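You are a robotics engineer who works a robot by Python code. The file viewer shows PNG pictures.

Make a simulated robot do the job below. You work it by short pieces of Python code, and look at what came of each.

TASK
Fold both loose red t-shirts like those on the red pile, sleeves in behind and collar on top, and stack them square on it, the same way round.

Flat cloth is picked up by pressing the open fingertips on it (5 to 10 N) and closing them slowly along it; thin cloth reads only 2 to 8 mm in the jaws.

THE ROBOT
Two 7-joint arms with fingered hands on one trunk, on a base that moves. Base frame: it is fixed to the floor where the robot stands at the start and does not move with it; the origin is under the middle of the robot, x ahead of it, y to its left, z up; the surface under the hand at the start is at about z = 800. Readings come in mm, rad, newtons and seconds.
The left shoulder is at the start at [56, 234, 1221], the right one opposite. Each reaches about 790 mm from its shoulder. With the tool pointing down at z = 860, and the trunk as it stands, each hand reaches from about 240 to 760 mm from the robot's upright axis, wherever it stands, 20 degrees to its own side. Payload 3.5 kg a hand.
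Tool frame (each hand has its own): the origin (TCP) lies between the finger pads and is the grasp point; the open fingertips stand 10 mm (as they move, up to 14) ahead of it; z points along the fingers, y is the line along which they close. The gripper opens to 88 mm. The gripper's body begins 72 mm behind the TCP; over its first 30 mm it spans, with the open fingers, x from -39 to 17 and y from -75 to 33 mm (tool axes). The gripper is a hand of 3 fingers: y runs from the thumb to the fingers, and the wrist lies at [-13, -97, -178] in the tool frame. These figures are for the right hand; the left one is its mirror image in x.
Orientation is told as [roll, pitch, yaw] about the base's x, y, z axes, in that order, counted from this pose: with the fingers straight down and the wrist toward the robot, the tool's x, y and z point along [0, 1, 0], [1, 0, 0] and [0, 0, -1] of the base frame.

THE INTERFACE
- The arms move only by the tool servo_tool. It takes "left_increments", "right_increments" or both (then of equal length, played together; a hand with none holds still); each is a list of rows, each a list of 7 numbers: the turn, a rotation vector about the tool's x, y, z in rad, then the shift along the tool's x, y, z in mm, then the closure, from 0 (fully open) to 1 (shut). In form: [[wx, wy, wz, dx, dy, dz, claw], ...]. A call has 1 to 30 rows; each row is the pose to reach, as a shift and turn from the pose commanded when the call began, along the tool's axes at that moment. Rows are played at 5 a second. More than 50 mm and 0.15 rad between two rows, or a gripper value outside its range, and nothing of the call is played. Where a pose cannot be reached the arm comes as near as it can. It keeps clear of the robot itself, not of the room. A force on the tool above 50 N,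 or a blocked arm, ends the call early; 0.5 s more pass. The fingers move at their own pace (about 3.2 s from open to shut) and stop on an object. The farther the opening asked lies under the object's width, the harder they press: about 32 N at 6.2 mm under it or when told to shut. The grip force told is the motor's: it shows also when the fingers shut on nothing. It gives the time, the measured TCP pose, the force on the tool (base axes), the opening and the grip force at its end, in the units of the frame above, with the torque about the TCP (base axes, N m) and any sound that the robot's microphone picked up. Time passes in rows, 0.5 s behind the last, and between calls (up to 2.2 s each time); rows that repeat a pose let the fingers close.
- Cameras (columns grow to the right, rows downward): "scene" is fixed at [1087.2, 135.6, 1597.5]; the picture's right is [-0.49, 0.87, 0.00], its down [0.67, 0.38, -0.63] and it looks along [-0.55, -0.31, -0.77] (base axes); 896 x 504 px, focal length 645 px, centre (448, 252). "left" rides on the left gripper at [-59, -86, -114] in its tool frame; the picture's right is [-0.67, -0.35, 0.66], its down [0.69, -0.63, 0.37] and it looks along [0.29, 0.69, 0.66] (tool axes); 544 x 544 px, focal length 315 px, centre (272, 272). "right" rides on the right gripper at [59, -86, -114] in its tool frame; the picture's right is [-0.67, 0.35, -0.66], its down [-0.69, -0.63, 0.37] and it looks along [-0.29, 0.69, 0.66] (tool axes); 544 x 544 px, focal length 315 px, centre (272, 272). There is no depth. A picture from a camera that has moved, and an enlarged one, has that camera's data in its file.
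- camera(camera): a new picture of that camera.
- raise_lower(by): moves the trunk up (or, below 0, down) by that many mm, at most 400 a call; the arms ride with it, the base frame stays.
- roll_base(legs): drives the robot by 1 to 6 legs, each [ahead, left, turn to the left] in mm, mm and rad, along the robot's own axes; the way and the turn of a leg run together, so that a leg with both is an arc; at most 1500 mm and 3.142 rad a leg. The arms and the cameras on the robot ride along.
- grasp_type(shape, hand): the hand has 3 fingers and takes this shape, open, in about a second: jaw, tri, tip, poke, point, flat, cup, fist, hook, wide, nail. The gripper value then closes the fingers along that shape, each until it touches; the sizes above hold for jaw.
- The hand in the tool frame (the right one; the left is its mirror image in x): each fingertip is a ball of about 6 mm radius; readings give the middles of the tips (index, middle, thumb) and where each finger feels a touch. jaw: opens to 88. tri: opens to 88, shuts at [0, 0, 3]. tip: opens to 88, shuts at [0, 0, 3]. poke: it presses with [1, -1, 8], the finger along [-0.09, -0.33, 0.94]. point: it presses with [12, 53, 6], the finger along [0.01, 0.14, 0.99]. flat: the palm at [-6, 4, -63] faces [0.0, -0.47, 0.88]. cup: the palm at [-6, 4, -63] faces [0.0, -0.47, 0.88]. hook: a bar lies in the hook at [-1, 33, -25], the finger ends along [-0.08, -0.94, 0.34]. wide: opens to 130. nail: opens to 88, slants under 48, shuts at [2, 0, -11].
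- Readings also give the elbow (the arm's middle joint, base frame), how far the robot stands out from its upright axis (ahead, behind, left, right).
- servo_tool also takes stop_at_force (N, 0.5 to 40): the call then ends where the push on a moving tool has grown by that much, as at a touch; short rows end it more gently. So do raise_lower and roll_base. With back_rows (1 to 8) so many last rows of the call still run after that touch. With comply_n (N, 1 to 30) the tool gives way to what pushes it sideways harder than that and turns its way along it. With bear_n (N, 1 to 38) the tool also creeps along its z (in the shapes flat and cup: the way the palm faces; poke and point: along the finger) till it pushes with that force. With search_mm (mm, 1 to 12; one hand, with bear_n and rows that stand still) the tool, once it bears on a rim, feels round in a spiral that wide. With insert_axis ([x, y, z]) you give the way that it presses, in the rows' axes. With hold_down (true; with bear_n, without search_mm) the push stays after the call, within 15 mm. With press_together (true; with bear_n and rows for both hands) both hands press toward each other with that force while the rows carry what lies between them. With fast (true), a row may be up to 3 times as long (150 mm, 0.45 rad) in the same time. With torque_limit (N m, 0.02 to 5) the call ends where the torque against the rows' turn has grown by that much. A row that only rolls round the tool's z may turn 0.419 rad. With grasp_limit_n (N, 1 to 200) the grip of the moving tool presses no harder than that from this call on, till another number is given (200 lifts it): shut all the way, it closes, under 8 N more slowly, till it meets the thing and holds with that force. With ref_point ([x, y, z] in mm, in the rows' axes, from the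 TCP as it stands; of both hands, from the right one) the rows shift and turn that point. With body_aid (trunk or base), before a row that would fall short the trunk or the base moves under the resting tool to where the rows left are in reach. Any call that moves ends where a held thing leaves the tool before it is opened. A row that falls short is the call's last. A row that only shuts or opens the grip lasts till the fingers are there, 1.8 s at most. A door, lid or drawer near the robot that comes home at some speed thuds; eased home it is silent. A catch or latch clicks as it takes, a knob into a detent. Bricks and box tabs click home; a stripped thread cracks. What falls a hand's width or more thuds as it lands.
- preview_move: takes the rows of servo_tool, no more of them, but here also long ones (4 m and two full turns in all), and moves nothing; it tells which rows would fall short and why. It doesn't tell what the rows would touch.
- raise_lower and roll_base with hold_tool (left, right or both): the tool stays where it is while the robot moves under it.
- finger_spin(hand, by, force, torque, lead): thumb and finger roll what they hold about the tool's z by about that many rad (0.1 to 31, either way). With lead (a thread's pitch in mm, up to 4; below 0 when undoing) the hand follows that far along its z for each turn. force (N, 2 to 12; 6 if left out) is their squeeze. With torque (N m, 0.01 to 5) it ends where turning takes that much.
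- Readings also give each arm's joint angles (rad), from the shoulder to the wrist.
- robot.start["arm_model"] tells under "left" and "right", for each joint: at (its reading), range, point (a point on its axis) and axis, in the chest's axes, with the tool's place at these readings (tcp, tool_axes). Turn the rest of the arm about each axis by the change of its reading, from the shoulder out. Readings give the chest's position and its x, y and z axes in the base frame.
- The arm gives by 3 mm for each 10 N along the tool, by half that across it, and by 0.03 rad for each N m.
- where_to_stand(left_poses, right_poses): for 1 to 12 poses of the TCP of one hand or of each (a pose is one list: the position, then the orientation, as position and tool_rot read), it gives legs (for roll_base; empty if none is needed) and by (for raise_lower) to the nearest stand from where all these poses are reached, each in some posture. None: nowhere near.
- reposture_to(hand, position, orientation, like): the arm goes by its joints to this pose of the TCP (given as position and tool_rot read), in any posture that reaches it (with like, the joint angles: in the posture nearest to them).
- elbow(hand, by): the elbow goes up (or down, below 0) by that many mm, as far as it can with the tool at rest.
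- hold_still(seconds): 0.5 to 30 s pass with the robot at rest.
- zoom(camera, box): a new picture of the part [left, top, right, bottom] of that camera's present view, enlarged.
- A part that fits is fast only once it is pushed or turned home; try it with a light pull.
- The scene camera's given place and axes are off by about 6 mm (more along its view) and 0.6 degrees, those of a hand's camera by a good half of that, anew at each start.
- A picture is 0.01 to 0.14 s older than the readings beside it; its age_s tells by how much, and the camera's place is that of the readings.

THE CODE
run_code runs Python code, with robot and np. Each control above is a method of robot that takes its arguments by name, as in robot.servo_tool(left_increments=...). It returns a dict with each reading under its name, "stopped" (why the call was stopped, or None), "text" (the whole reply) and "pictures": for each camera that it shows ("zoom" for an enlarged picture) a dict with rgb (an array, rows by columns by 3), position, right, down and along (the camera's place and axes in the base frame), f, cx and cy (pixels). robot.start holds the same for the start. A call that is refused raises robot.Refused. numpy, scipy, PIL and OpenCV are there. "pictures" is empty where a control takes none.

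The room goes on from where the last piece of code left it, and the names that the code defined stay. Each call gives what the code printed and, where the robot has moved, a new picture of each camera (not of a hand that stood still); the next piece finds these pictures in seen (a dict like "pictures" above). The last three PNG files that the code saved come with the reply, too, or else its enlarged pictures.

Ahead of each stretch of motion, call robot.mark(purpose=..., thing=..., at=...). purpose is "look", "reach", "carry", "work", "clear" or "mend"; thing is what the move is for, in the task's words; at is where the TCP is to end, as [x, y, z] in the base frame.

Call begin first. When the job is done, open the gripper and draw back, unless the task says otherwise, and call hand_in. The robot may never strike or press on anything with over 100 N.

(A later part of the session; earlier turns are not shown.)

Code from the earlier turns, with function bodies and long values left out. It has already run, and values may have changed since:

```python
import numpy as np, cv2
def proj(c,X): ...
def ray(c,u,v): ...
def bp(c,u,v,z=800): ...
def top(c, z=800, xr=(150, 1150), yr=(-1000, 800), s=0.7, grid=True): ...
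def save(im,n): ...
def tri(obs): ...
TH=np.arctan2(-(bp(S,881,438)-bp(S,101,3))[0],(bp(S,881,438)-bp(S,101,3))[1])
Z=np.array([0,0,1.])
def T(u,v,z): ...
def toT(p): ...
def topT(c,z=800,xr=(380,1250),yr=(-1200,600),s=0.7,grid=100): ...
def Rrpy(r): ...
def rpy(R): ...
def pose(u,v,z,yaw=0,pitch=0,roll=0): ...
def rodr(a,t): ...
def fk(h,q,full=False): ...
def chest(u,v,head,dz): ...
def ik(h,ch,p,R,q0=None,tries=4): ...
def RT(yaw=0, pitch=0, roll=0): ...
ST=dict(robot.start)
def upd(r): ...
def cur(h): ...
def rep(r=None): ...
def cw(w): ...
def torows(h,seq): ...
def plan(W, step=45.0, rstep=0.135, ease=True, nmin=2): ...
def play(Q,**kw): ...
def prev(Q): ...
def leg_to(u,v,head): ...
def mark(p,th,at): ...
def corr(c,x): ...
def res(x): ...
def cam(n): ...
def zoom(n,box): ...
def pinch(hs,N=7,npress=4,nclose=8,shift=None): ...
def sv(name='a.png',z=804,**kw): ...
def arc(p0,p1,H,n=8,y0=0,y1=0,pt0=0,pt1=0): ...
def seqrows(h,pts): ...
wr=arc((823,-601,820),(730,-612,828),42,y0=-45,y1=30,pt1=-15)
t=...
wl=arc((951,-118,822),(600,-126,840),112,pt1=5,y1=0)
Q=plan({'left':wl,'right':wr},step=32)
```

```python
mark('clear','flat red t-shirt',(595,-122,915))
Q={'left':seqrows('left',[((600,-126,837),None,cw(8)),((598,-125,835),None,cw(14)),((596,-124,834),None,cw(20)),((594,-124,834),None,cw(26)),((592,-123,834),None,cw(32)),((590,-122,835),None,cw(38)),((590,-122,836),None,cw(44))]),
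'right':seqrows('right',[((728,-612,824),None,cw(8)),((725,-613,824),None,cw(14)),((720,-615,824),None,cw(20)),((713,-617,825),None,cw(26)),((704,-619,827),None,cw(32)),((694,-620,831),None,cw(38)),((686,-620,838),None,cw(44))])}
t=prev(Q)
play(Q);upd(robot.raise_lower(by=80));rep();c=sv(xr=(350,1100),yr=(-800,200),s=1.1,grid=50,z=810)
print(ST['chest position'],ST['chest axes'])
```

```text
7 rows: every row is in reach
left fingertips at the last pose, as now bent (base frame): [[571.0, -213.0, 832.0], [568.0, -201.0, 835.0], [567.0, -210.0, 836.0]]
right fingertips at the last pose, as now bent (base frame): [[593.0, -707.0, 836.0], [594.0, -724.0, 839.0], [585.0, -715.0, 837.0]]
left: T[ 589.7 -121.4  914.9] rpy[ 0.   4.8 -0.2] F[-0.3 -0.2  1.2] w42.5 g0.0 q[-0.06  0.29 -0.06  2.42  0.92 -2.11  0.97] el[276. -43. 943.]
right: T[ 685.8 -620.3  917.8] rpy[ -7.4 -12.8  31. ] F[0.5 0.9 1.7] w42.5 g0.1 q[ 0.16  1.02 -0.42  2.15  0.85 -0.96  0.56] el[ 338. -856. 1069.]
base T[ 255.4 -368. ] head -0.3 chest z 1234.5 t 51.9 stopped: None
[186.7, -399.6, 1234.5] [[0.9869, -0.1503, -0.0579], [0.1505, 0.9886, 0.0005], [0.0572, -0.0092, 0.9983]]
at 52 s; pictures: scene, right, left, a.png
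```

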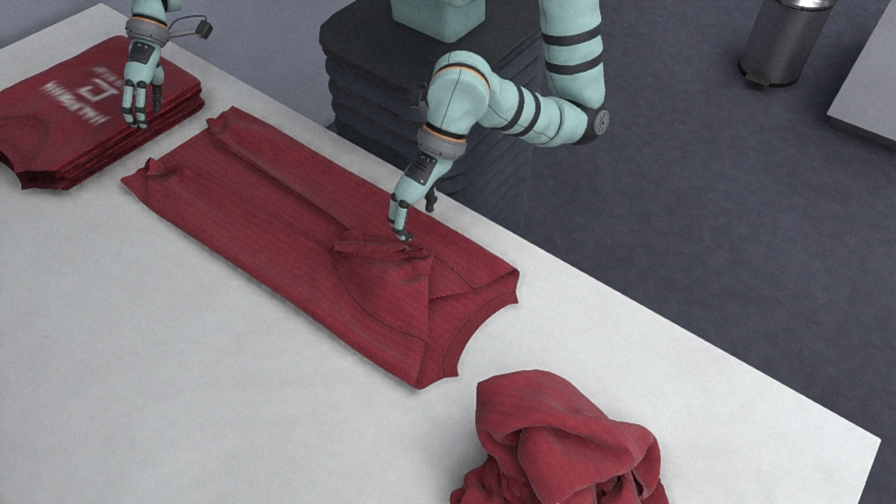

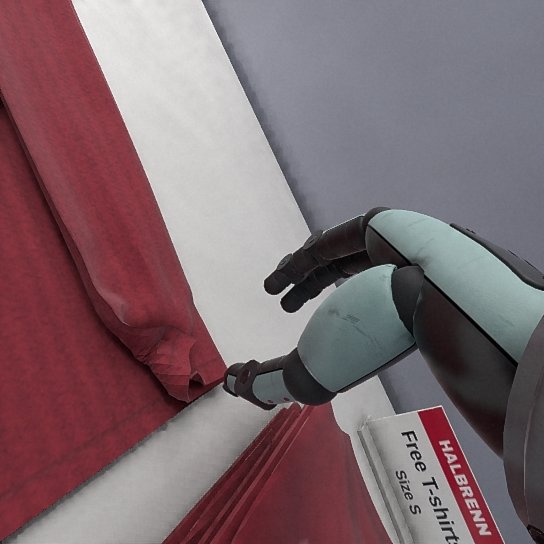

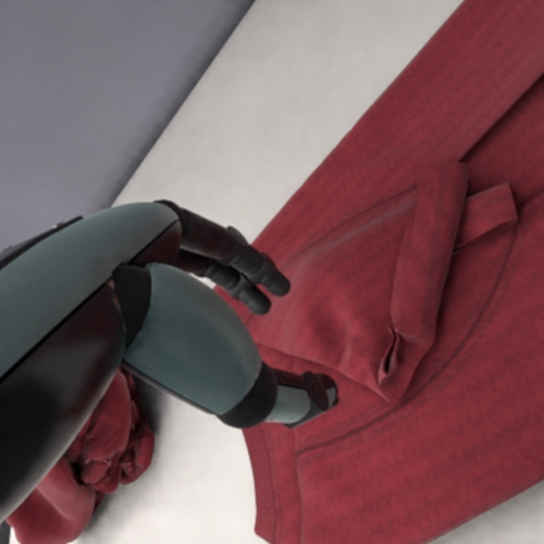

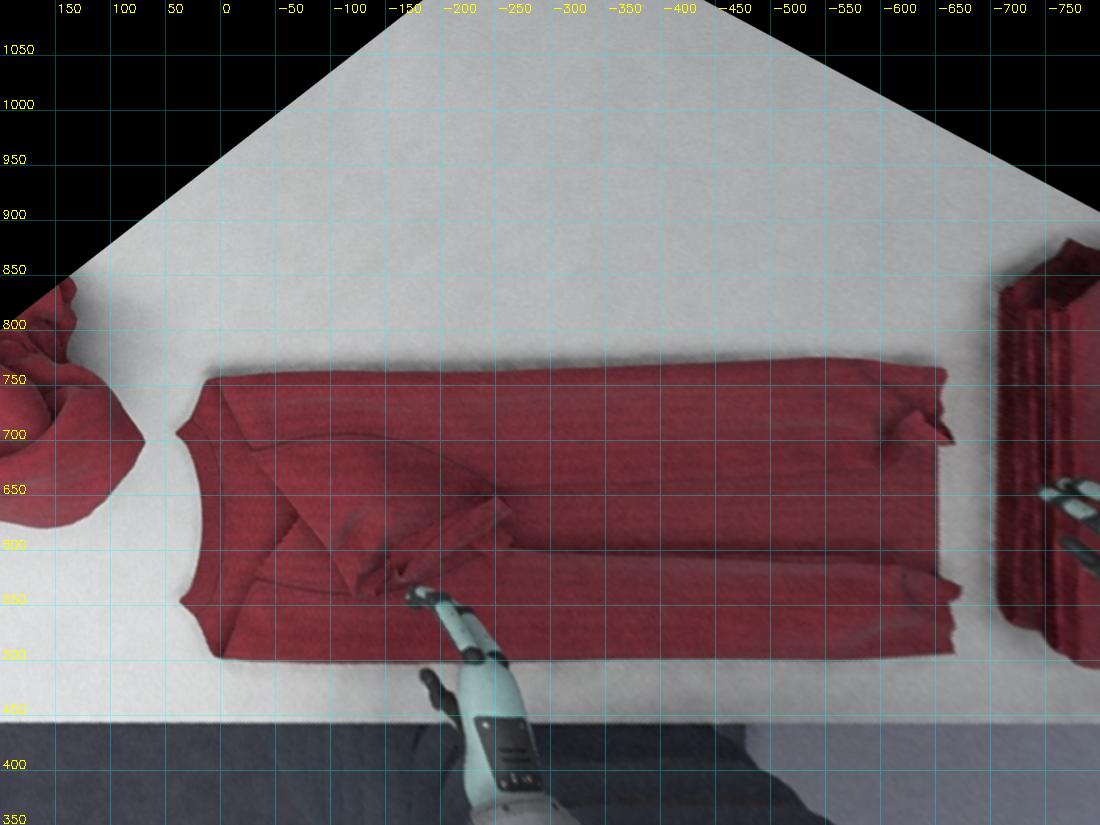

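```python
R6=cam('right')
save(zoom('scene',[100,90,260,220])['rgb'],'z1.png');save(zoom('right',[100,270,260,430])['rgb'],'z2.png')
def chest(u,v,head,dz):
    Rz=rodr(Z,TH+np.radians(head));tl=0.086-0.00097*dz
    return T(u,v,1204.8+dz)+Rz@np.array([-2-0.31*dz,0,0]),Rz@rodr(np.array([0,1.,0]),tl)
def tst(ch,L,R,lab=''):
    a=ik('left',ch,T(*L[0]),L[1]);b=ik('right',ch,T(*R[0]),R[1]);print(lab,'L',float(a[0]),a[1],a[2],'R',float(b[0]),b[1],b[2])
for bu,bv,hd in ((200,-480,0),(160,-480,0),(200,-420,-20)):
    ch=chest(bu,bv,hd,30);print(bu,bv,hd)
    for v,z in ((-640,812),(-560,1000),(-450,1080),(-300,1050),(-200,900)):
        tst(ch,((745,v,z),RT(-90)),((528,v,z),RT(-90)),f'a {v} {z}')
```

```text
200 -480 0
a -640 812 L 44.1 [ 1.28 -0.2  -1.38  0.2   2.31 -0.84 -1.1 ] [ 481. -385. 1120.] R 0.0 [ 0.06 -0.19 -0.4   1.77  0.31 -2.7   2.86] [ 254. -652.  940.]
a -560 1000 L 0.0 [ 1.24  0.04 -0.45  0.81  1.62 -1.68 -0.41] [ 520. -307. 1137.] R 8.9 [ 2.59 -0.02 -2.48  1.96  2.84 -0.94  2.98] [ 414. -533. 1442.]
a -450 1080 L 0.0 [ 1.17  0.25 -0.26  1.14  1.88 -2.12 -0.12] [ 526. -236. 1134.] R 58.8 [ 2.67  0.12 -2.25  1.83  2.84 -1.17  2.98] [ 396. -559. 1479.]
a -300 1050 L 0.0 [ 0.99  0.46 -0.1   1.2   2.08 -2.34 -0.2 ] [ 501. -156. 1108.] R 99.1 [ 2.47 -0.14 -2.08  1.31  2.84 -1.36  2.98] [ 421. -505. 1399.]
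a -200 900 L 0.0 [ 0.84  0.52 -0.09  0.85  1.85 -2.04 -0.86] [ 471. -128. 1078.] R 123.9 [ 2.05 -0.38 -2.13  0.87  2.84 -1.34  2.98] [ 446. -485. 1271.]
160 -480 0
a -640 812 L 69.2 [ 1.3  -0.18 -1.41  0.2   2.35 -0.78 -1.14] [ 445. -380. 1123.] R 0.0 [ 0.21 -0.17 -0.34  1.64  0.37 -2.69  2.88] [ 255. -655.  946.]
a -560 1000 L 5.6 [ 1.56 -0.   -1.    0.2   2.25 -1.42 -0.83] [ 485. -355. 1214.] R 3.8 [ 2.5   0.   -2.51  1.82  2.84 -1.07  2.98] [ 397. -545. 1429.]
a -450 1080 L 0.0 [ 1.32  0.22 -0.26  0.8   1.81 -2.01 -0.36] [ 499. -257. 1176.] R 51.9 [ 2.59  0.11 -2.28  1.69  2.84 -1.28  2.98] [ 378. -562. 1462.]
a -300 1050 L 0.0 [ 1.14  0.43 -0.1   0.89  1.95 -2.25 -0.42] [ 483. -179. 1145.] R 91.2 [ 2.36 -0.18 -2.1   1.11  2.84 -1.52  2.98] [ 399. -505. 1370.]
a -200 900 L 2.8 [ 1.19  0.5  -0.51  0.19  2.07 -1.79 -1.28] [ 486. -171. 1160.] R 122.5 [ 2.   -0.38 -2.17  0.77  2.84 -1.39  2.98] [ 411. -489. 1261.]
200 -420 -20
a -640 812 L 10.0 [ 1.22  0.01 -1.18  0.2   2.18 -0.89 -0.96] [ 540. -378. 1115.] R 0.0 [ 0.31 -0.08 -0.61  1.58  0.51 -2.62  2.8 ] [ 249. -643.  950.]
a -560 1000 L 0.0 [ 1.    0.39 -0.48  1.26  1.63 -1.65 -0.07] [ 585. -248. 1097.] R 0.0 [ 2.54 -0.06 -2.34  1.79  2.65 -1.09  2.98] [ 391. -537. 1426.]
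a -450 1080 L 0.0 [ 0.91  0.53 -0.17  1.55  1.93 -2.13  0.18] [ 586. -190. 1095.] R 24.5 [ 2.68 -0.03 -2.1   1.64  2.84 -1.37  2.98] [ 358. -520. 1457.]
a -300 1050 L 0.0 [ 0.63  0.69  0.12  1.65  2.18 -2.35  0.1 ] [ 544. -104. 1063.] R 67.4 [ 2.57 -0.32 -1.93  1.18  2.84 -1.52  2.98] [ 371. -466. 1382.]
a -200 900 L 0.0 [ 0.33  0.77  0.11  1.42  1.98 -1.94 -0.59] [ 479.  -47. 1036.] R 135.3 [ 2.17 -0.38 -1.92  1.09  2.61 -1.26  2.98] [ 418. -493. 1300.]
at 52 s; pictures: z1.png, z2.png
```

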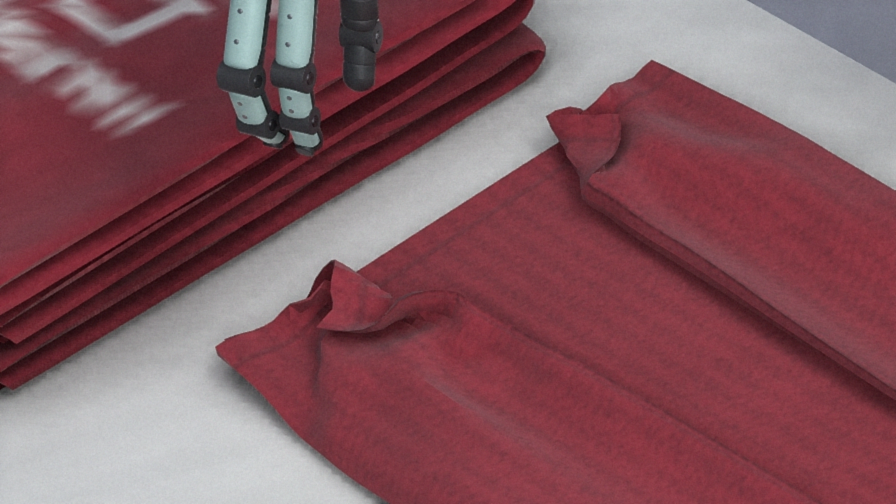

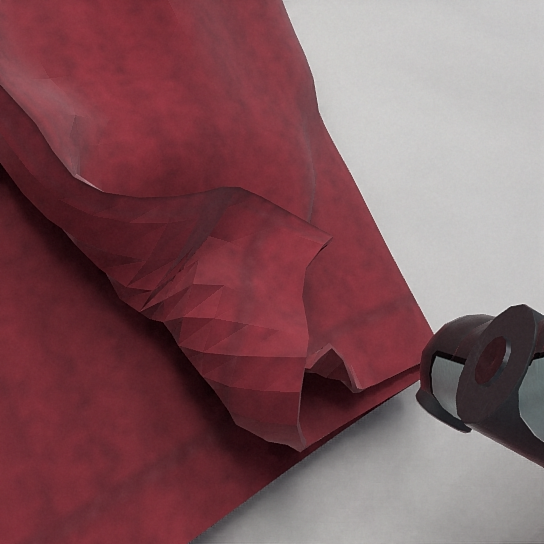

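```python
def e(h,ch,p,R): return int(round(ik(h,ch,T(*p),R,tries=3)[0]))
for bu in (160,220):
  ch=chest(bu,0,0,30)
  for h,u,yw in (('left',745,-90),('left',745,-60),('left',528,-90),('left',528,-60),('right',745,90),('right',745,60),('right',528,90),('right',528,60),('right',528,-60)):
    print(bu,h,u,yw,'low',[e(h,ch,(u,v,812),RT(yw)) for v in (-300,-200,-100,0,100,200,300)],'hi',[e(h,ch,(u,v,1060),RT(yw)) for v in (-300,-200,-100,0,100,200,300)])
```

```text
160 left 745 -90 low [131, 85, 49, 26, 15, 16, 28] hi [84, 41, 8, 0, 0, 0, 0]
160 left 745 -60 low [112, 61, 21, 0, 0, 0, 0] hi [62, 14, 0, 0, 0, 0, 0]
160 left 528 -90 low [23, 0, 0, 0, 0, 0, 0] hi [0, 0, 0, 0, 0, 0, 0]
160 left 528 -60 low [13, 0, 0, 0, 0, 0, 0] hi [0, 0, 0, 0, 0, 0, 0]
160 right 745 90 low [29, 16, 15, 26, 49, 84, 130] hi [0, 0, 0, 0, 7, 40, 83]
160 right 745 60 low [0, 0, 0, 0, 20, 60, 111] hi [0, 0, 0, 0, 0, 13, 60]
160 right 528 90 low [0, 0, 0, 0, 0, 0, 21] hi [0, 0, 0, 0, 0, 0, 0]
160 right 528 60 low [0, 0, 0, 0, 0, 0, 11] hi [0, 0, 0, 0, 0, 0, 0]
160 right 528 -60 low [0, 0, 0, 0, 9, 56, 116] hi [0, 4, 0, 0, 0, 10, 70]
220 left 745 -90 low [96, 48, 11, 0, 0, 0, 0] hi [50, 5, 0, 0, 0, 0, 0]
220 left 745 -60 low [78, 24, 0, 0, 0, 0, 0] hi [28, 0, 0, 0, 0, 0, 0]
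220 left 528 -90 low [6, 0, 0, 0, 0, 0, 0] hi [0, 0, 0, 0, 0, 0, 0]
220 left 528 -60 low [3, 0, 0, 0, 0, 0, 0] hi [0, 0, 0, 0, 1, 0, 0]
220 right 745 90 low [0, 0, 0, 0, 11, 47, 95] hi [0, 0, 0, 0, 0, 4, 49]
220 right 745 60 low [0, 0, 0, 0, 0, 22, 76] hi [0, 0, 0, 0, 0, 0, 26]
220 right 528 90 low [0, 0, 0, 0, 0, 0, 4] hi [0, 0, 0, 0, 0, 0, 0]
220 right 528 60 low [0, 0, 0, 0, 0, 0, 1] hi [0, 0, 2, 0, 0, 0, 0]
220 right 528 -60 low [0, 0, 0, 0, 17, 67, 118] hi [24, 18, 0, 0, 2, 25, 66]
at 52 s; pictures: none, as the robot has not moved
```

```python
mark('reach','flat red t-shirt',(530,-619,815))
Q=plan({'left':[((575,-380,905),RT(-45),cw(48)),((531,-610,870),RT(-88),None),((530,-619,838),RT(-90),None)],'right':[((720,-620,915),RT(60),cw(48)),((744,-619,870),RT(88),None),((745,-619,838),RT(90),None)]});t=prev(Q)
if 'every row' in t: play(Q);rep()
```

```text
14 rows: every row is in reach
left fingertips at the last pose, as now bent (base frame): [[425.0, -718.0, 836.0], [439.0, -720.0, 836.0], [439.0, -663.0, 837.0]]
right fingertips at the last pose, as now bent (base frame): [[644.0, -694.0, 834.0], [659.0, -697.0, 834.0], [641.0, -751.0, 836.0]]
left: T[ 530.7 -619.4  838.2] rpy[ -0.2   0.  -89.9] F[-0.   0.3  0.3] w46.8 g0.1 q[ 1.05 -0.13 -1.4   1.24  1.18 -0.95  0.27] el[ 521. -239. 1066.]
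right: T[ 744.3 -619.5  837.9] rpy[ 0.1  0.  90.1] F[1.  0.2 1.8] w46.1 g0.0 q[ 0.73  0.8  -0.74  1.17  2.12 -1.45 -0.99] el[ 484. -785. 1084.]
base T[ 255.4 -368. ] head -0.3 chest z 1235.4 t 55.2 stopped: None
at 55 s; pictures: scene, right, left
```

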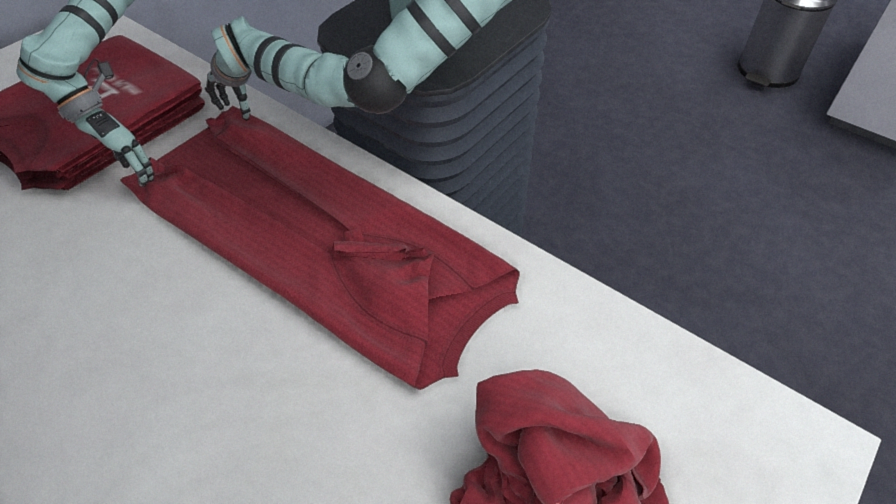

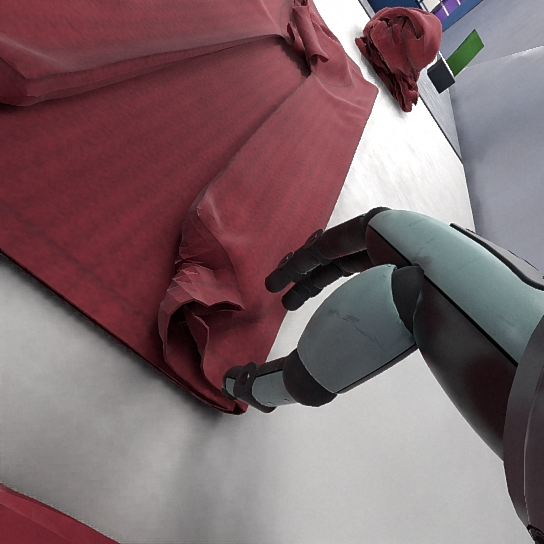

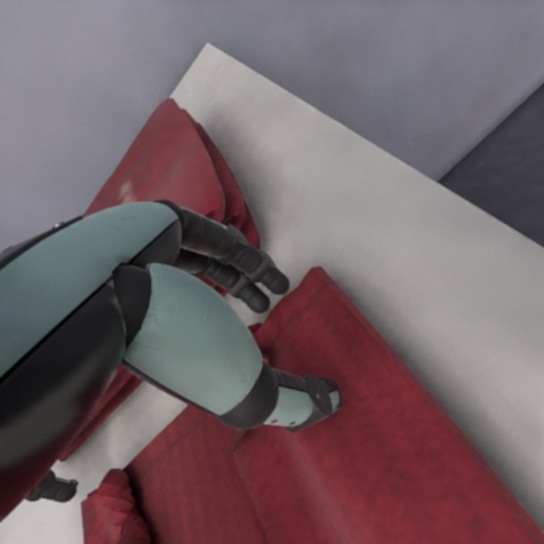

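```python
def tips(h,z=None):
    p,R=cur(h);X=p+np.array(ST[h+'_fingertips'])@R.T
    if z is not None: X[:,2]=z
    return X
def landing(z=806,hs=('left','right'),s=3,r=90,name='a.png'):
    ims=[]
    for h in hs:
        c=cam(h);p=toT(cur(h)[0]);xr=(int(p[0]-r),int(p[0]+r));yr=(int(p[1]-r),int(p[1]+r))
        im=topT(c,z,xr=xr,yr=yr,s=s,grid=20)
        for X in tips(h):
            q=toT(X);cv2.circle(im,(int((yr[1]-q[1])*s),int((xr[1]-q[0])*s)),int(6*s),(0,255,0),1)
        ims.append(im[:int(2*r*s)-3])
    save(np.hstack(ims),name)
landing()
```

```text
at 55 s; pictures: a.png
```

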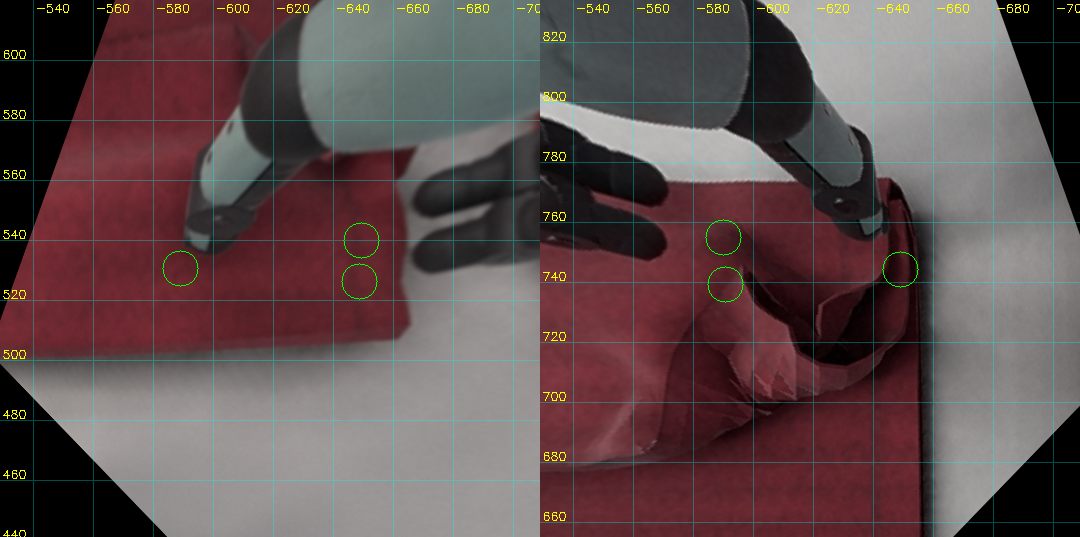

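```python
play(plan({'left':[((528,-618,820),None,None)],'right':[((747,-615,820),None,None)]},step=20))
r=pinch(['left','right'],N=8,npress=4,nclose=9);rep()
save(zoom('scene',[100,70,280,220])['rgb'],'z1.png');c=sv(xr=(350,1100),yr=(-800,200),s=1.1,grid=50,z=810)
```

```text
left: T[ 528.1 -617.9  810.7] rpy[ -0.2  -0.4 -89.9] F[-0.3 -0.3  9.4] w7.0 g32.2 q[ 1.08 -0.15 -1.51  1.16  1.19 -0.8   0.24] el[ 521. -244. 1070.]
right: T[ 747.3 -614.3  811.7] rpy[ 0.  -0.1 90. ] F[1.3 0.1 9. ] w7.9 g31.9 q[ 0.73  0.73 -0.74  1.06  2.09 -1.43 -1.07] el[ 489. -768. 1072.]
base T[ 255.4 -368. ] head -0.3 chest z 1235.6 t 63.6 stopped: None
at 64 s; pictures: scene, right, left, z1.png, a.png
```

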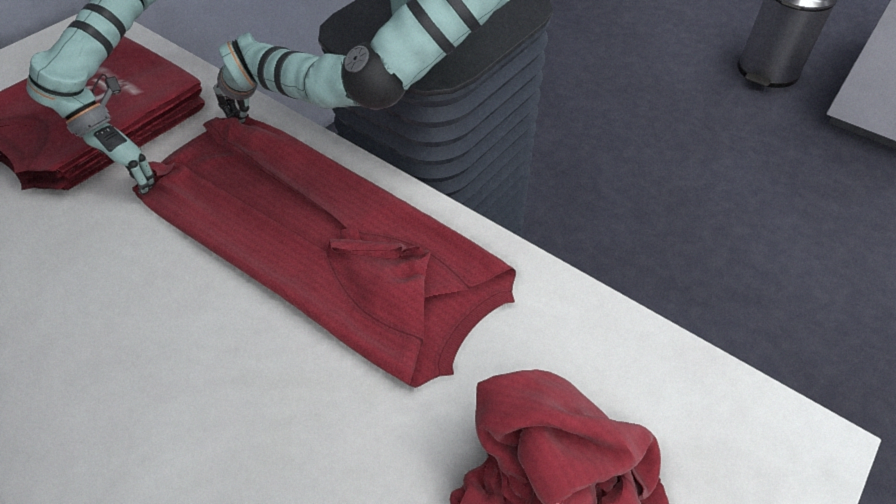

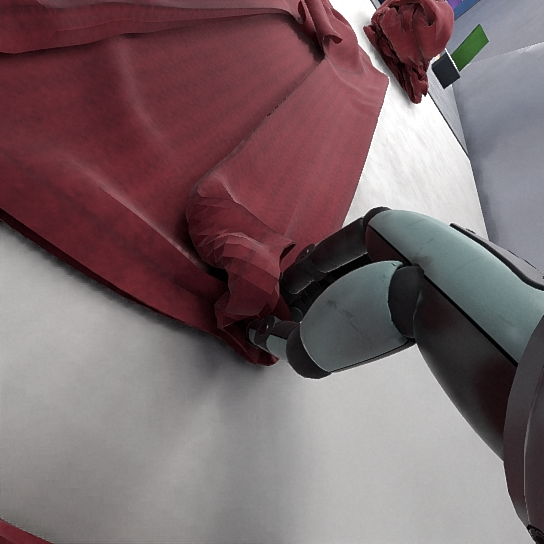

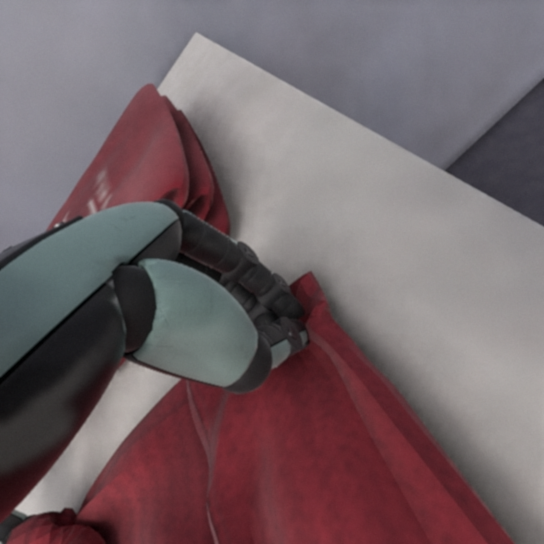

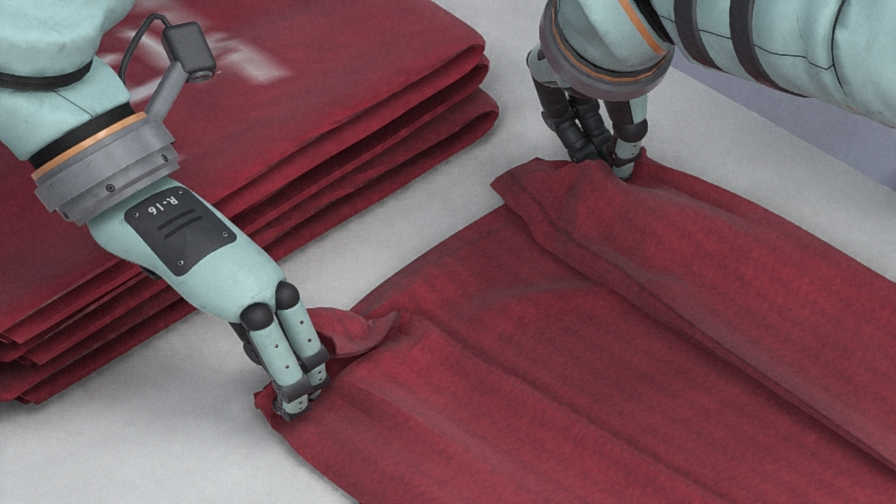

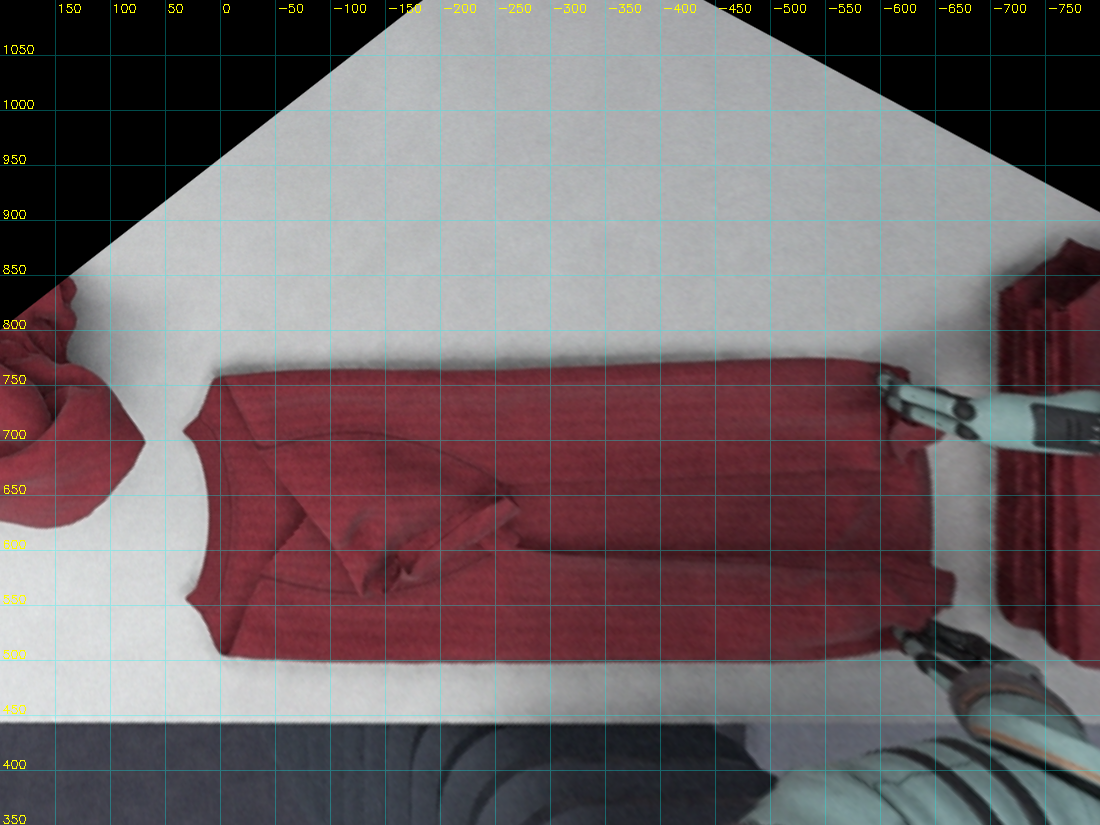

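```python
mark('work','flat red t-shirt',(630,-54,840))
def both(dl,dr,pts): return {'left':[((dl[0]+a,dl[1]+b,z),Rl,None) for a,b,z,Rl,Rr in pts],'right':[((dr[0]+a,dr[1]+b,z),Rr,None) for a,b,z,Rl,Rr in pts]}
Q=plan(both((528,-618),(747,-614),[(0,8,850,None,None),(0,55,935,None,None),(0,140,1010,None,None)]),step=35);t=prev(Q)
if 'every row' in t:
    play(Q);rep();save(cam('scene')['rgb'],'z1.png')
    if not ST['stopped'] and min(ST['left_width'],ST['right_width'])>2:
        upd(robot.roll_base(legs=[leg_to(250,-52,-0.3)]));rep()
```

```text
9 rows: every row is in reach
left fingertips at the last pose, as now bent (base frame): [[445.0, -560.0, 1005.0], [458.0, -558.0, 1006.0], [450.0, -549.0, 1007.0]]
right fingertips at the last pose, as now bent (base frame): [[666.0, -569.0, 1004.0], [681.0, -571.0, 1004.0], [667.0, -584.0, 1006.0]]
left: T[ 527.8 -478.9 1007.6] rpy[ -0.2  -0.2 -89.9] F[ 0.  -0.8  0.5] w1.9 g32.3 q[ 1.41  0.46 -1.35  2.08  1.44 -1.1   0.7 ] el[ 600. -100. 1198.]
right: T[ 747.8 -474.2 1006.2] rpy[ 0.1  0.1 90. ] F[0.7 1.  0.1] w5.5 g31.7 q[ 1.06  0.79 -0.83  1.54  2.11 -1.49 -0.36] el[ 543. -759. 1152.]
base T[ 255.4 -368. ] head -0.3 chest z 1235.6 t 65.9 stopped: None
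at 66 s; pictures: scene, right, left, z1.png
```

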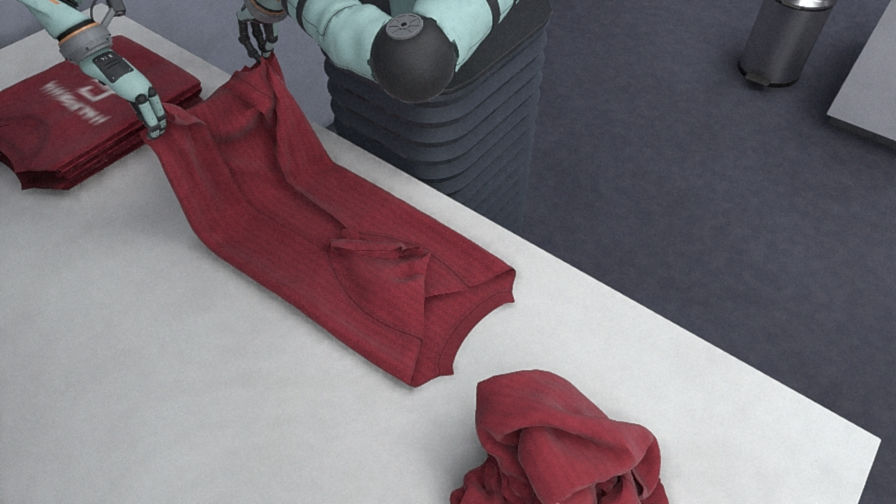

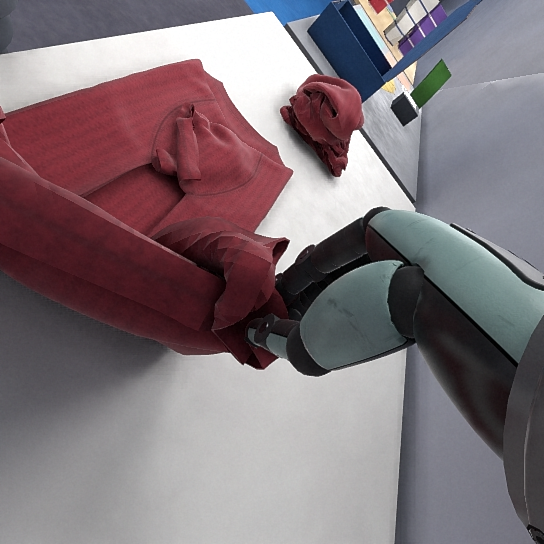

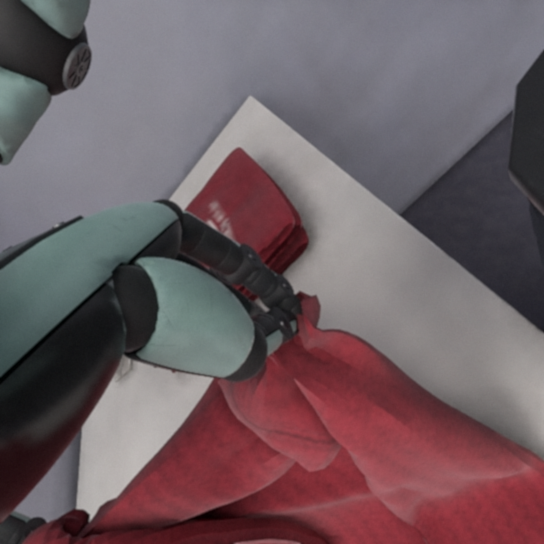

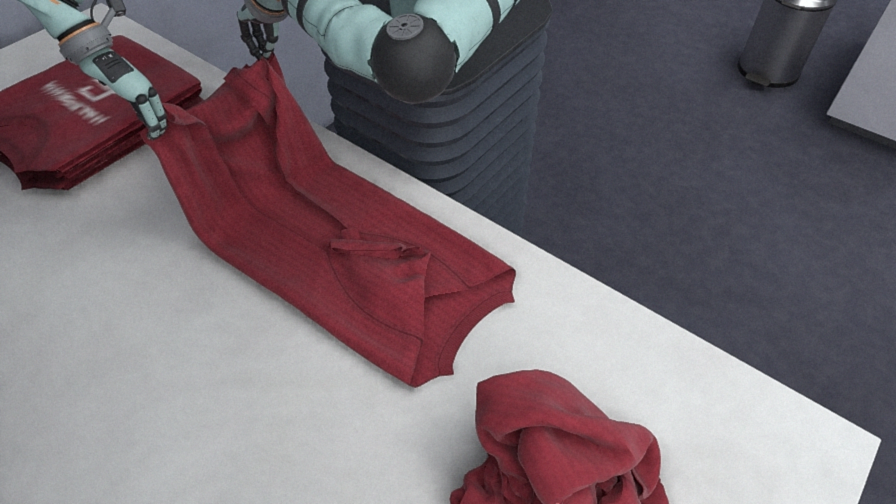

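```python
save(zoom('scene',[120,20,360,220])['rgb'],'z1.png');save(zoom('left',[190,250,430,490])['rgb'],'z2.png');save(zoom('right',[130,200,330,400])['rgb'],'z3.png');print(ST['left_fingertips'])
```

```text
[[-6.2, 7.9, 2.2], [8.3, 8.0, 3.1], [-1.0, 4.5, -1.5]]
at 69 s; pictures: z1.png, z2.png, z3.png
```

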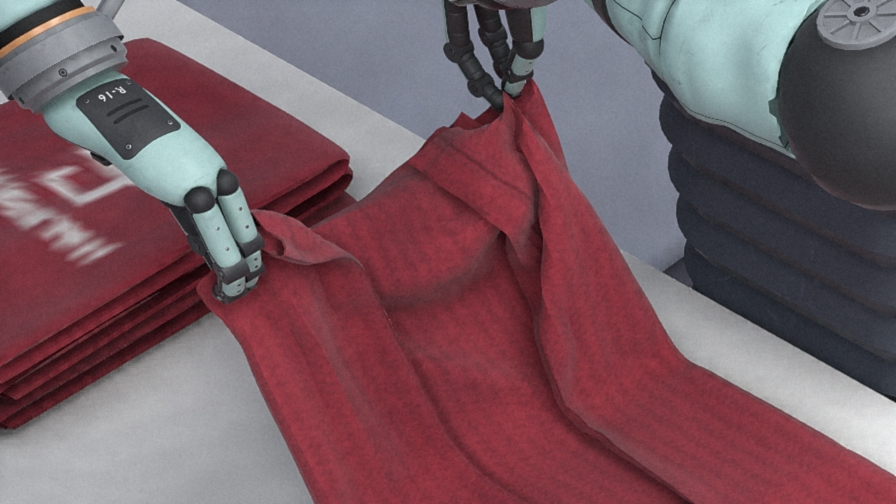

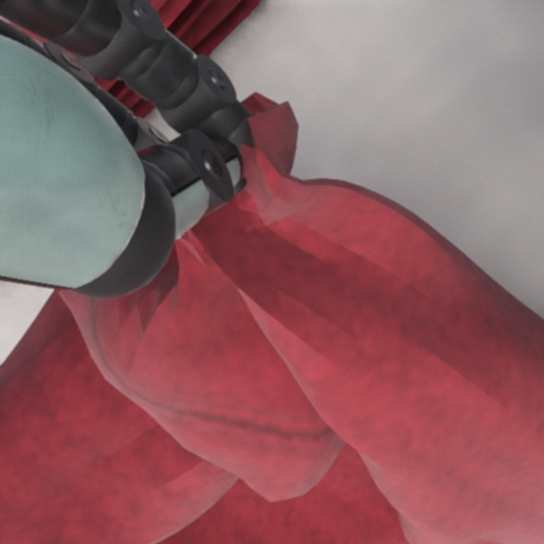

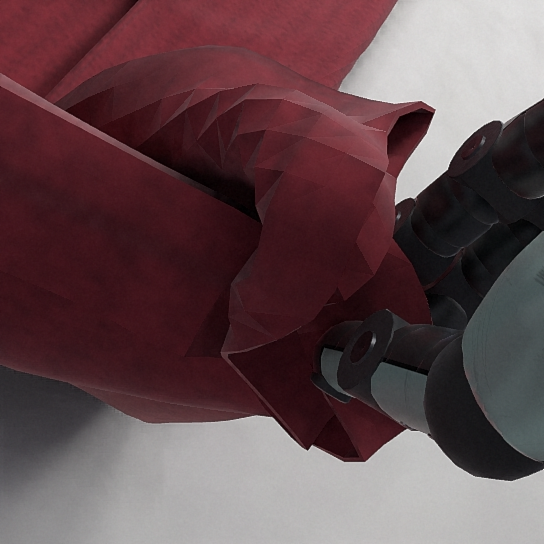

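```python
upd(robot.roll_base(legs=[leg_to(250,-52,-0.3)]));rep()
Q=plan({'left':[((514,-105,955),RT(-90,-8),None),((512,-62,885),RT(-90,-15),None)],'right':[((742,-105,955),RT(90,6),None),((742,-64,885),RT(90,12),None)]},step=30);t=prev(Q)
if 'every row' in t and not ST['stopped']:
    play(Q);rep();c=sv(xr=(350,1100),yr=(-800,200),s=1.1,grid=50,z=815)
```

```text
left: T[ 522.3 -171.1 1007.5] rpy[ -0.2  -0.2 -89.9] F[ 0.6 -0.2  0.7] w0.5 g31.9 q[ 1.41  0.46 -1.35  2.08  1.44 -1.1   0.7 ] el[ 594.  206. 1198.]
right: T[ 742.3 -166.4 1006.3] rpy[ 0.   0.1 90. ] F[1.3 1.  0.4] w5.5 g31.6 q[ 1.05  0.79 -0.83  1.54  2.11 -1.49 -0.36] el[ 538. -453. 1152.]
base T[250.3 -62.1] head -0.3 chest z 1235.6 t 71.3 stopped: None
7 rows: every row is in reach
left fingertips at the last pose, as now bent (base frame): [[490.0, -146.0, 883.0], [507.0, -146.0, 884.0], [496.0, -143.0, 888.0]]
right fingertips at the last pose, as now bent (base frame): [[721.0, -164.0, 880.0], [734.0, -167.0, 880.0], [721.0, -178.0, 885.0]]
left: T[512.2 -64.  884.4] rpy[ -0.1 -14.9 -90.1] F[-0.3  0.4  1.5] w0.2 g31.7 q[ 0.88  0.84 -1.45  2.17  1.04 -0.55  0.13] el[ 499.  353. 1104.]
right: T[742.2 -64.3 885.3] rpy[-0.  12.1 90.1] F[1.2 1.4 2.4] w5.3 g32.4 q[ 1.1   0.39 -1.06  1.21  1.75 -1.38 -0.3 ] el[ 564. -337. 1111.]
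base T[250.4 -62.3] head -0.3 chest z 1235.6 t 73.9 stopped: None
at 74 s; pictures: scene, right, left, a.png
```

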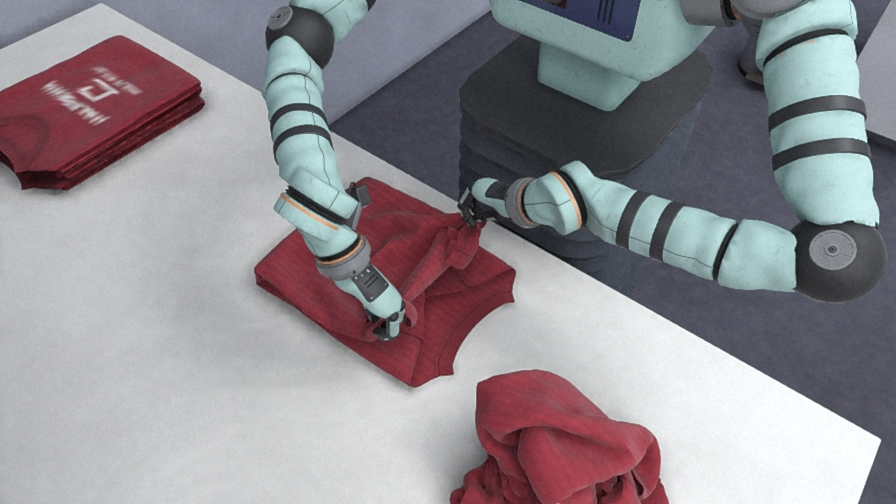

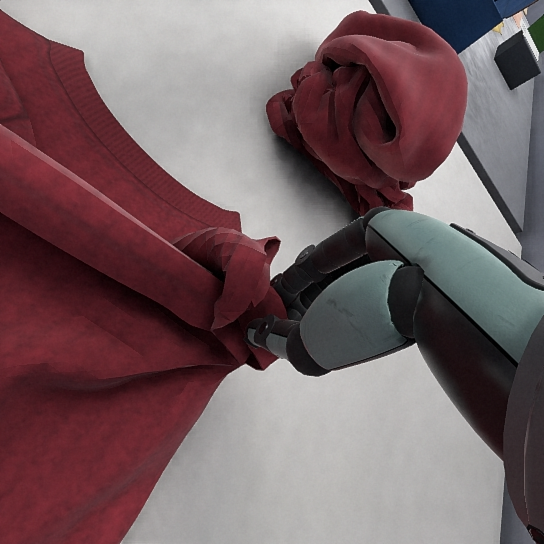

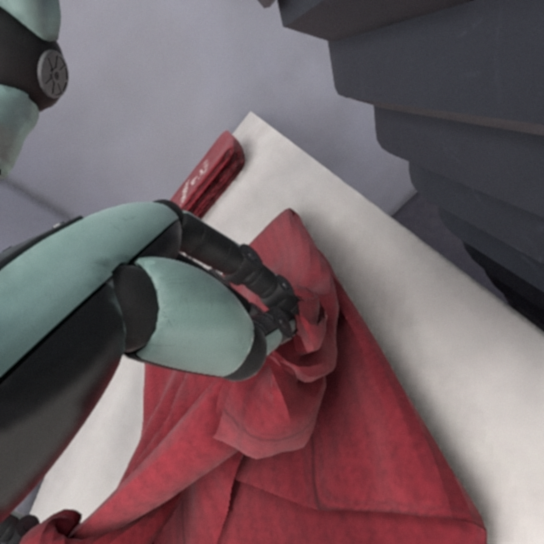

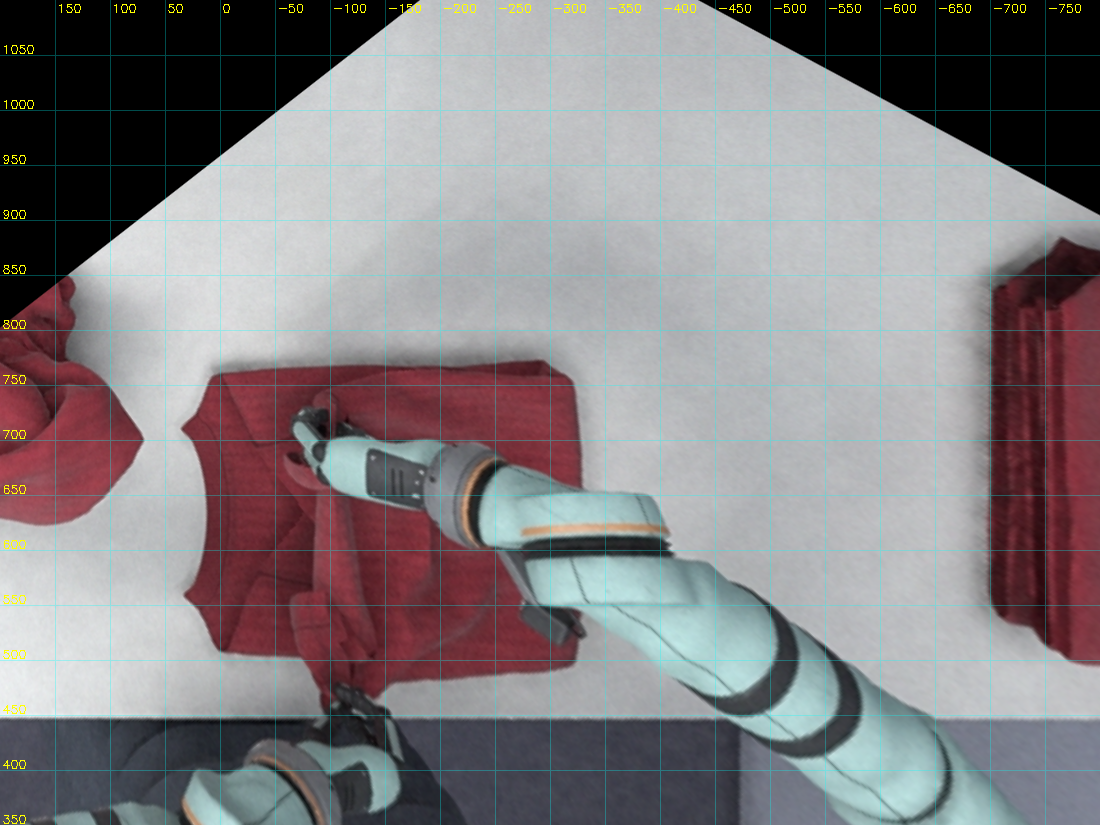

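```python
Q=plan({'left':[((516,-52,834),RT(-90,-20),None)],'right':[((742,-52,834),RT(90,15),None)]},step=25);play(Q);rep()
c=sv(xr=(350,1100),yr=(-800,200),s=1.1,grid=50,z=818);save(zoom('scene',[240,160,540,400])['rgb'],'z1.png')
```

```text
left: T[515.7 -52.1 834.1] rpy[  0.2 -20.2 -89.9] F[-1.3  0.   2.6] w0.2 g31.8 q[ 0.86  0.84 -1.6   2.    1.05 -0.21 -0.16] el[ 492.  355. 1098.]
right: T[742.  -51.5 833.4] rpy[-0.  14.9 90.1] F[-0.2  0.7  1.1] w5.3 g32.4 q[ 1.08  0.26 -1.09  1.01  1.67 -1.31 -0.4 ] el[ 557. -302. 1093.]
base T[250.4 -62.3] head -0.3 chest z 1235.6 t 75.5 stopped: None
at 75 s; pictures: scene, right, left, a.png, z1.png
```

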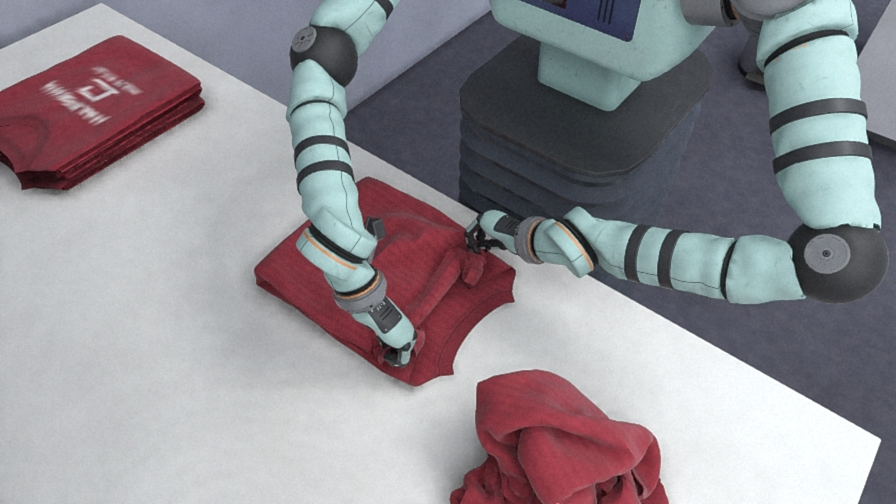

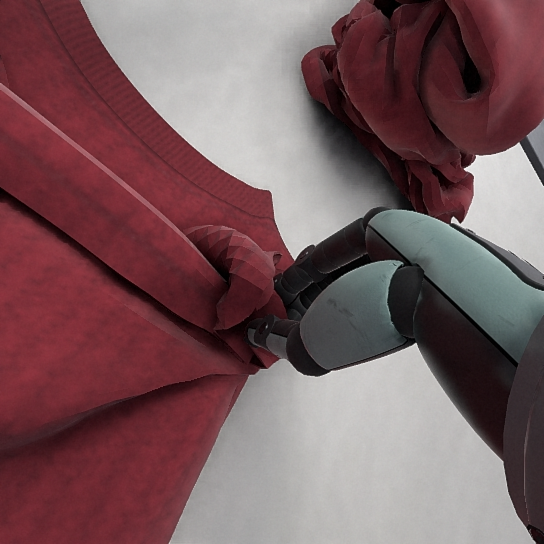

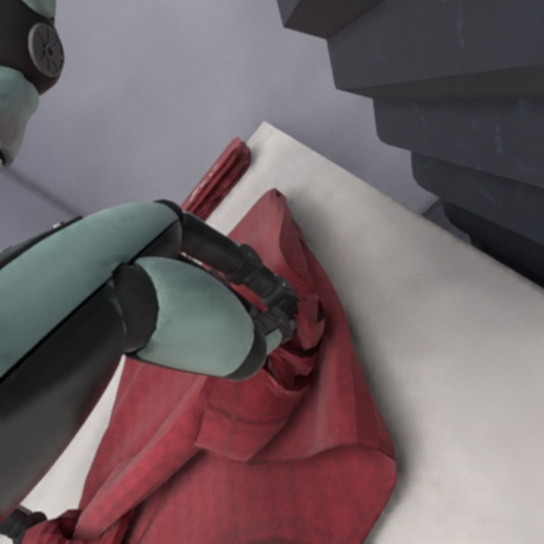

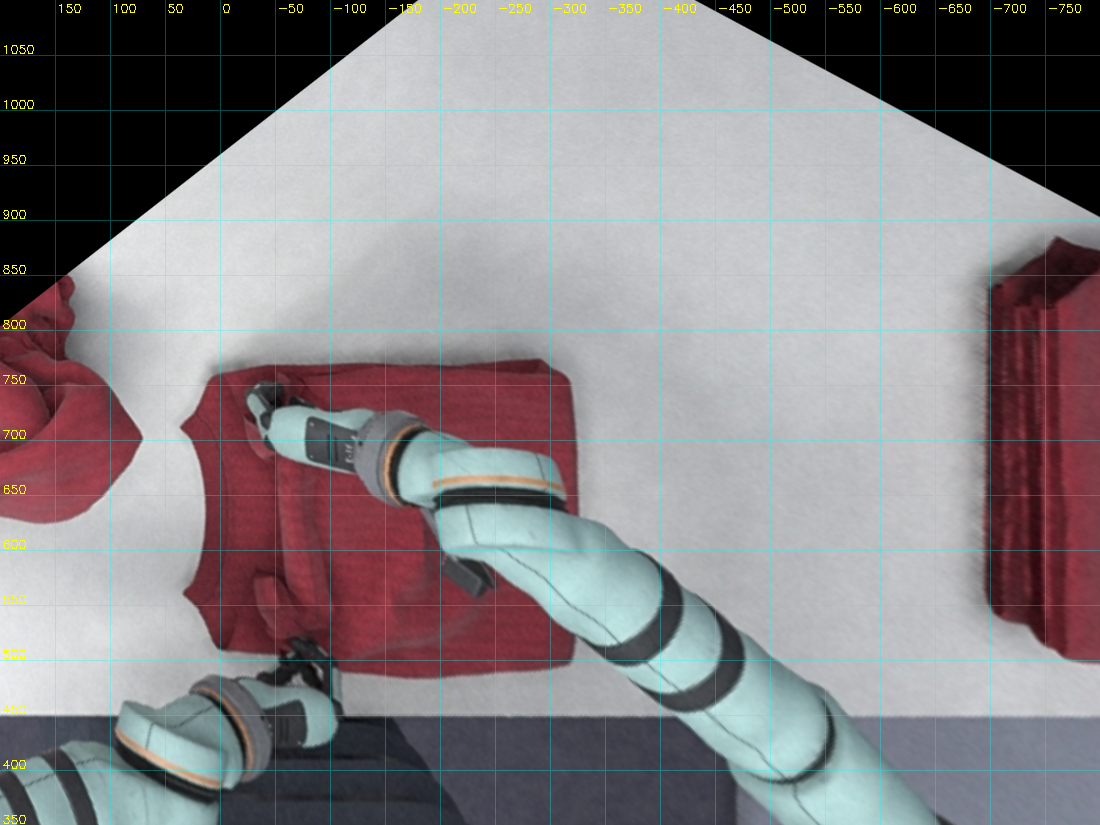

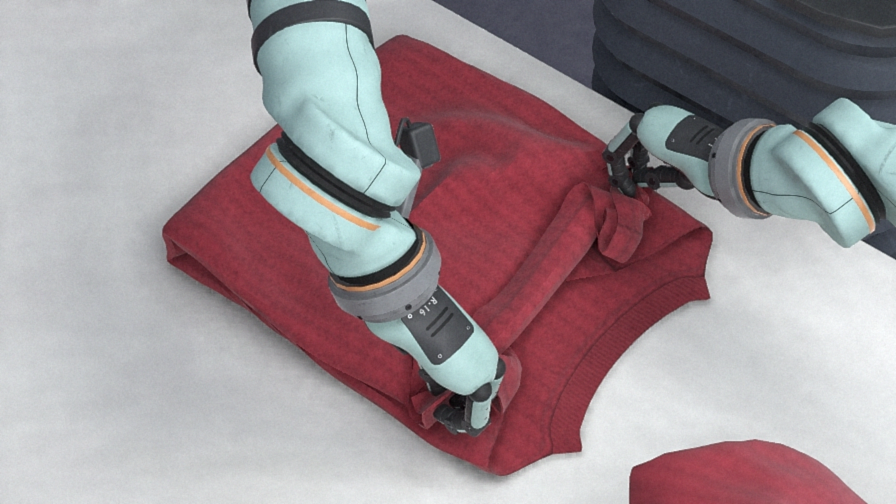

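```python
mark('clear','flat red t-shirt',(630,0,920))
st=[(2,834,8),(5,834,14),(10,834,20),(17,834,26),(26,834,32),(36,836,38),(46,843,44),(52,865,50),(52,900,54),(48,930,56)]
Q={'left':seqrows('left',[((518,-52+d,z),None,cw(w)) for d,z,w in st]),'right':seqrows('right',[((742,-52+d,z),None,cw(w)) for d,z,w in st])}
t=prev(Q);play(Q);rep()
c=sv(xr=(350,1100),yr=(-800,200),s=1.1,grid=50,z=818);save(zoom('scene',[240,160,540,400])['rgb'],'z1.png')
```

```text
10 rows: every row is in reach
left fingertips at the last pose, as now bent (base frame): [[505.0, -88.0, 929.0], [522.0, -87.0, 930.0], [512.0, -84.0, 934.0]]
right fingertips at the last pose, as now bent (base frame): [[730.0, -105.0, 925.0], [743.0, -109.0, 925.0], [730.0, -119.0, 931.0]]
left: T[518.3  -4.5 930.2] rpy[  0.2 -20.2 -89.9] F[-0.3  0.6  0.5] w55.7 g0.0 q[ 1.15  1.13 -1.71  2.3   1.16 -0.15 -0.09] el[ 498.  398. 1202.]
right: T[741.7  -4.9 930.3] rpy[ 0.  15.  90.1] F[-0.4  0.8  0.6] w54.0 g0.0 q[ 1.24  0.24 -1.05  1.11  1.77 -1.49 -0.16] el[ 578. -283. 1139.]
base T[250.4 -62.3] head -0.3 chest z 1235.6 t 78.5 stopped: None
at 79 s; pictures: scene, right, left, a.png, z1.png
```

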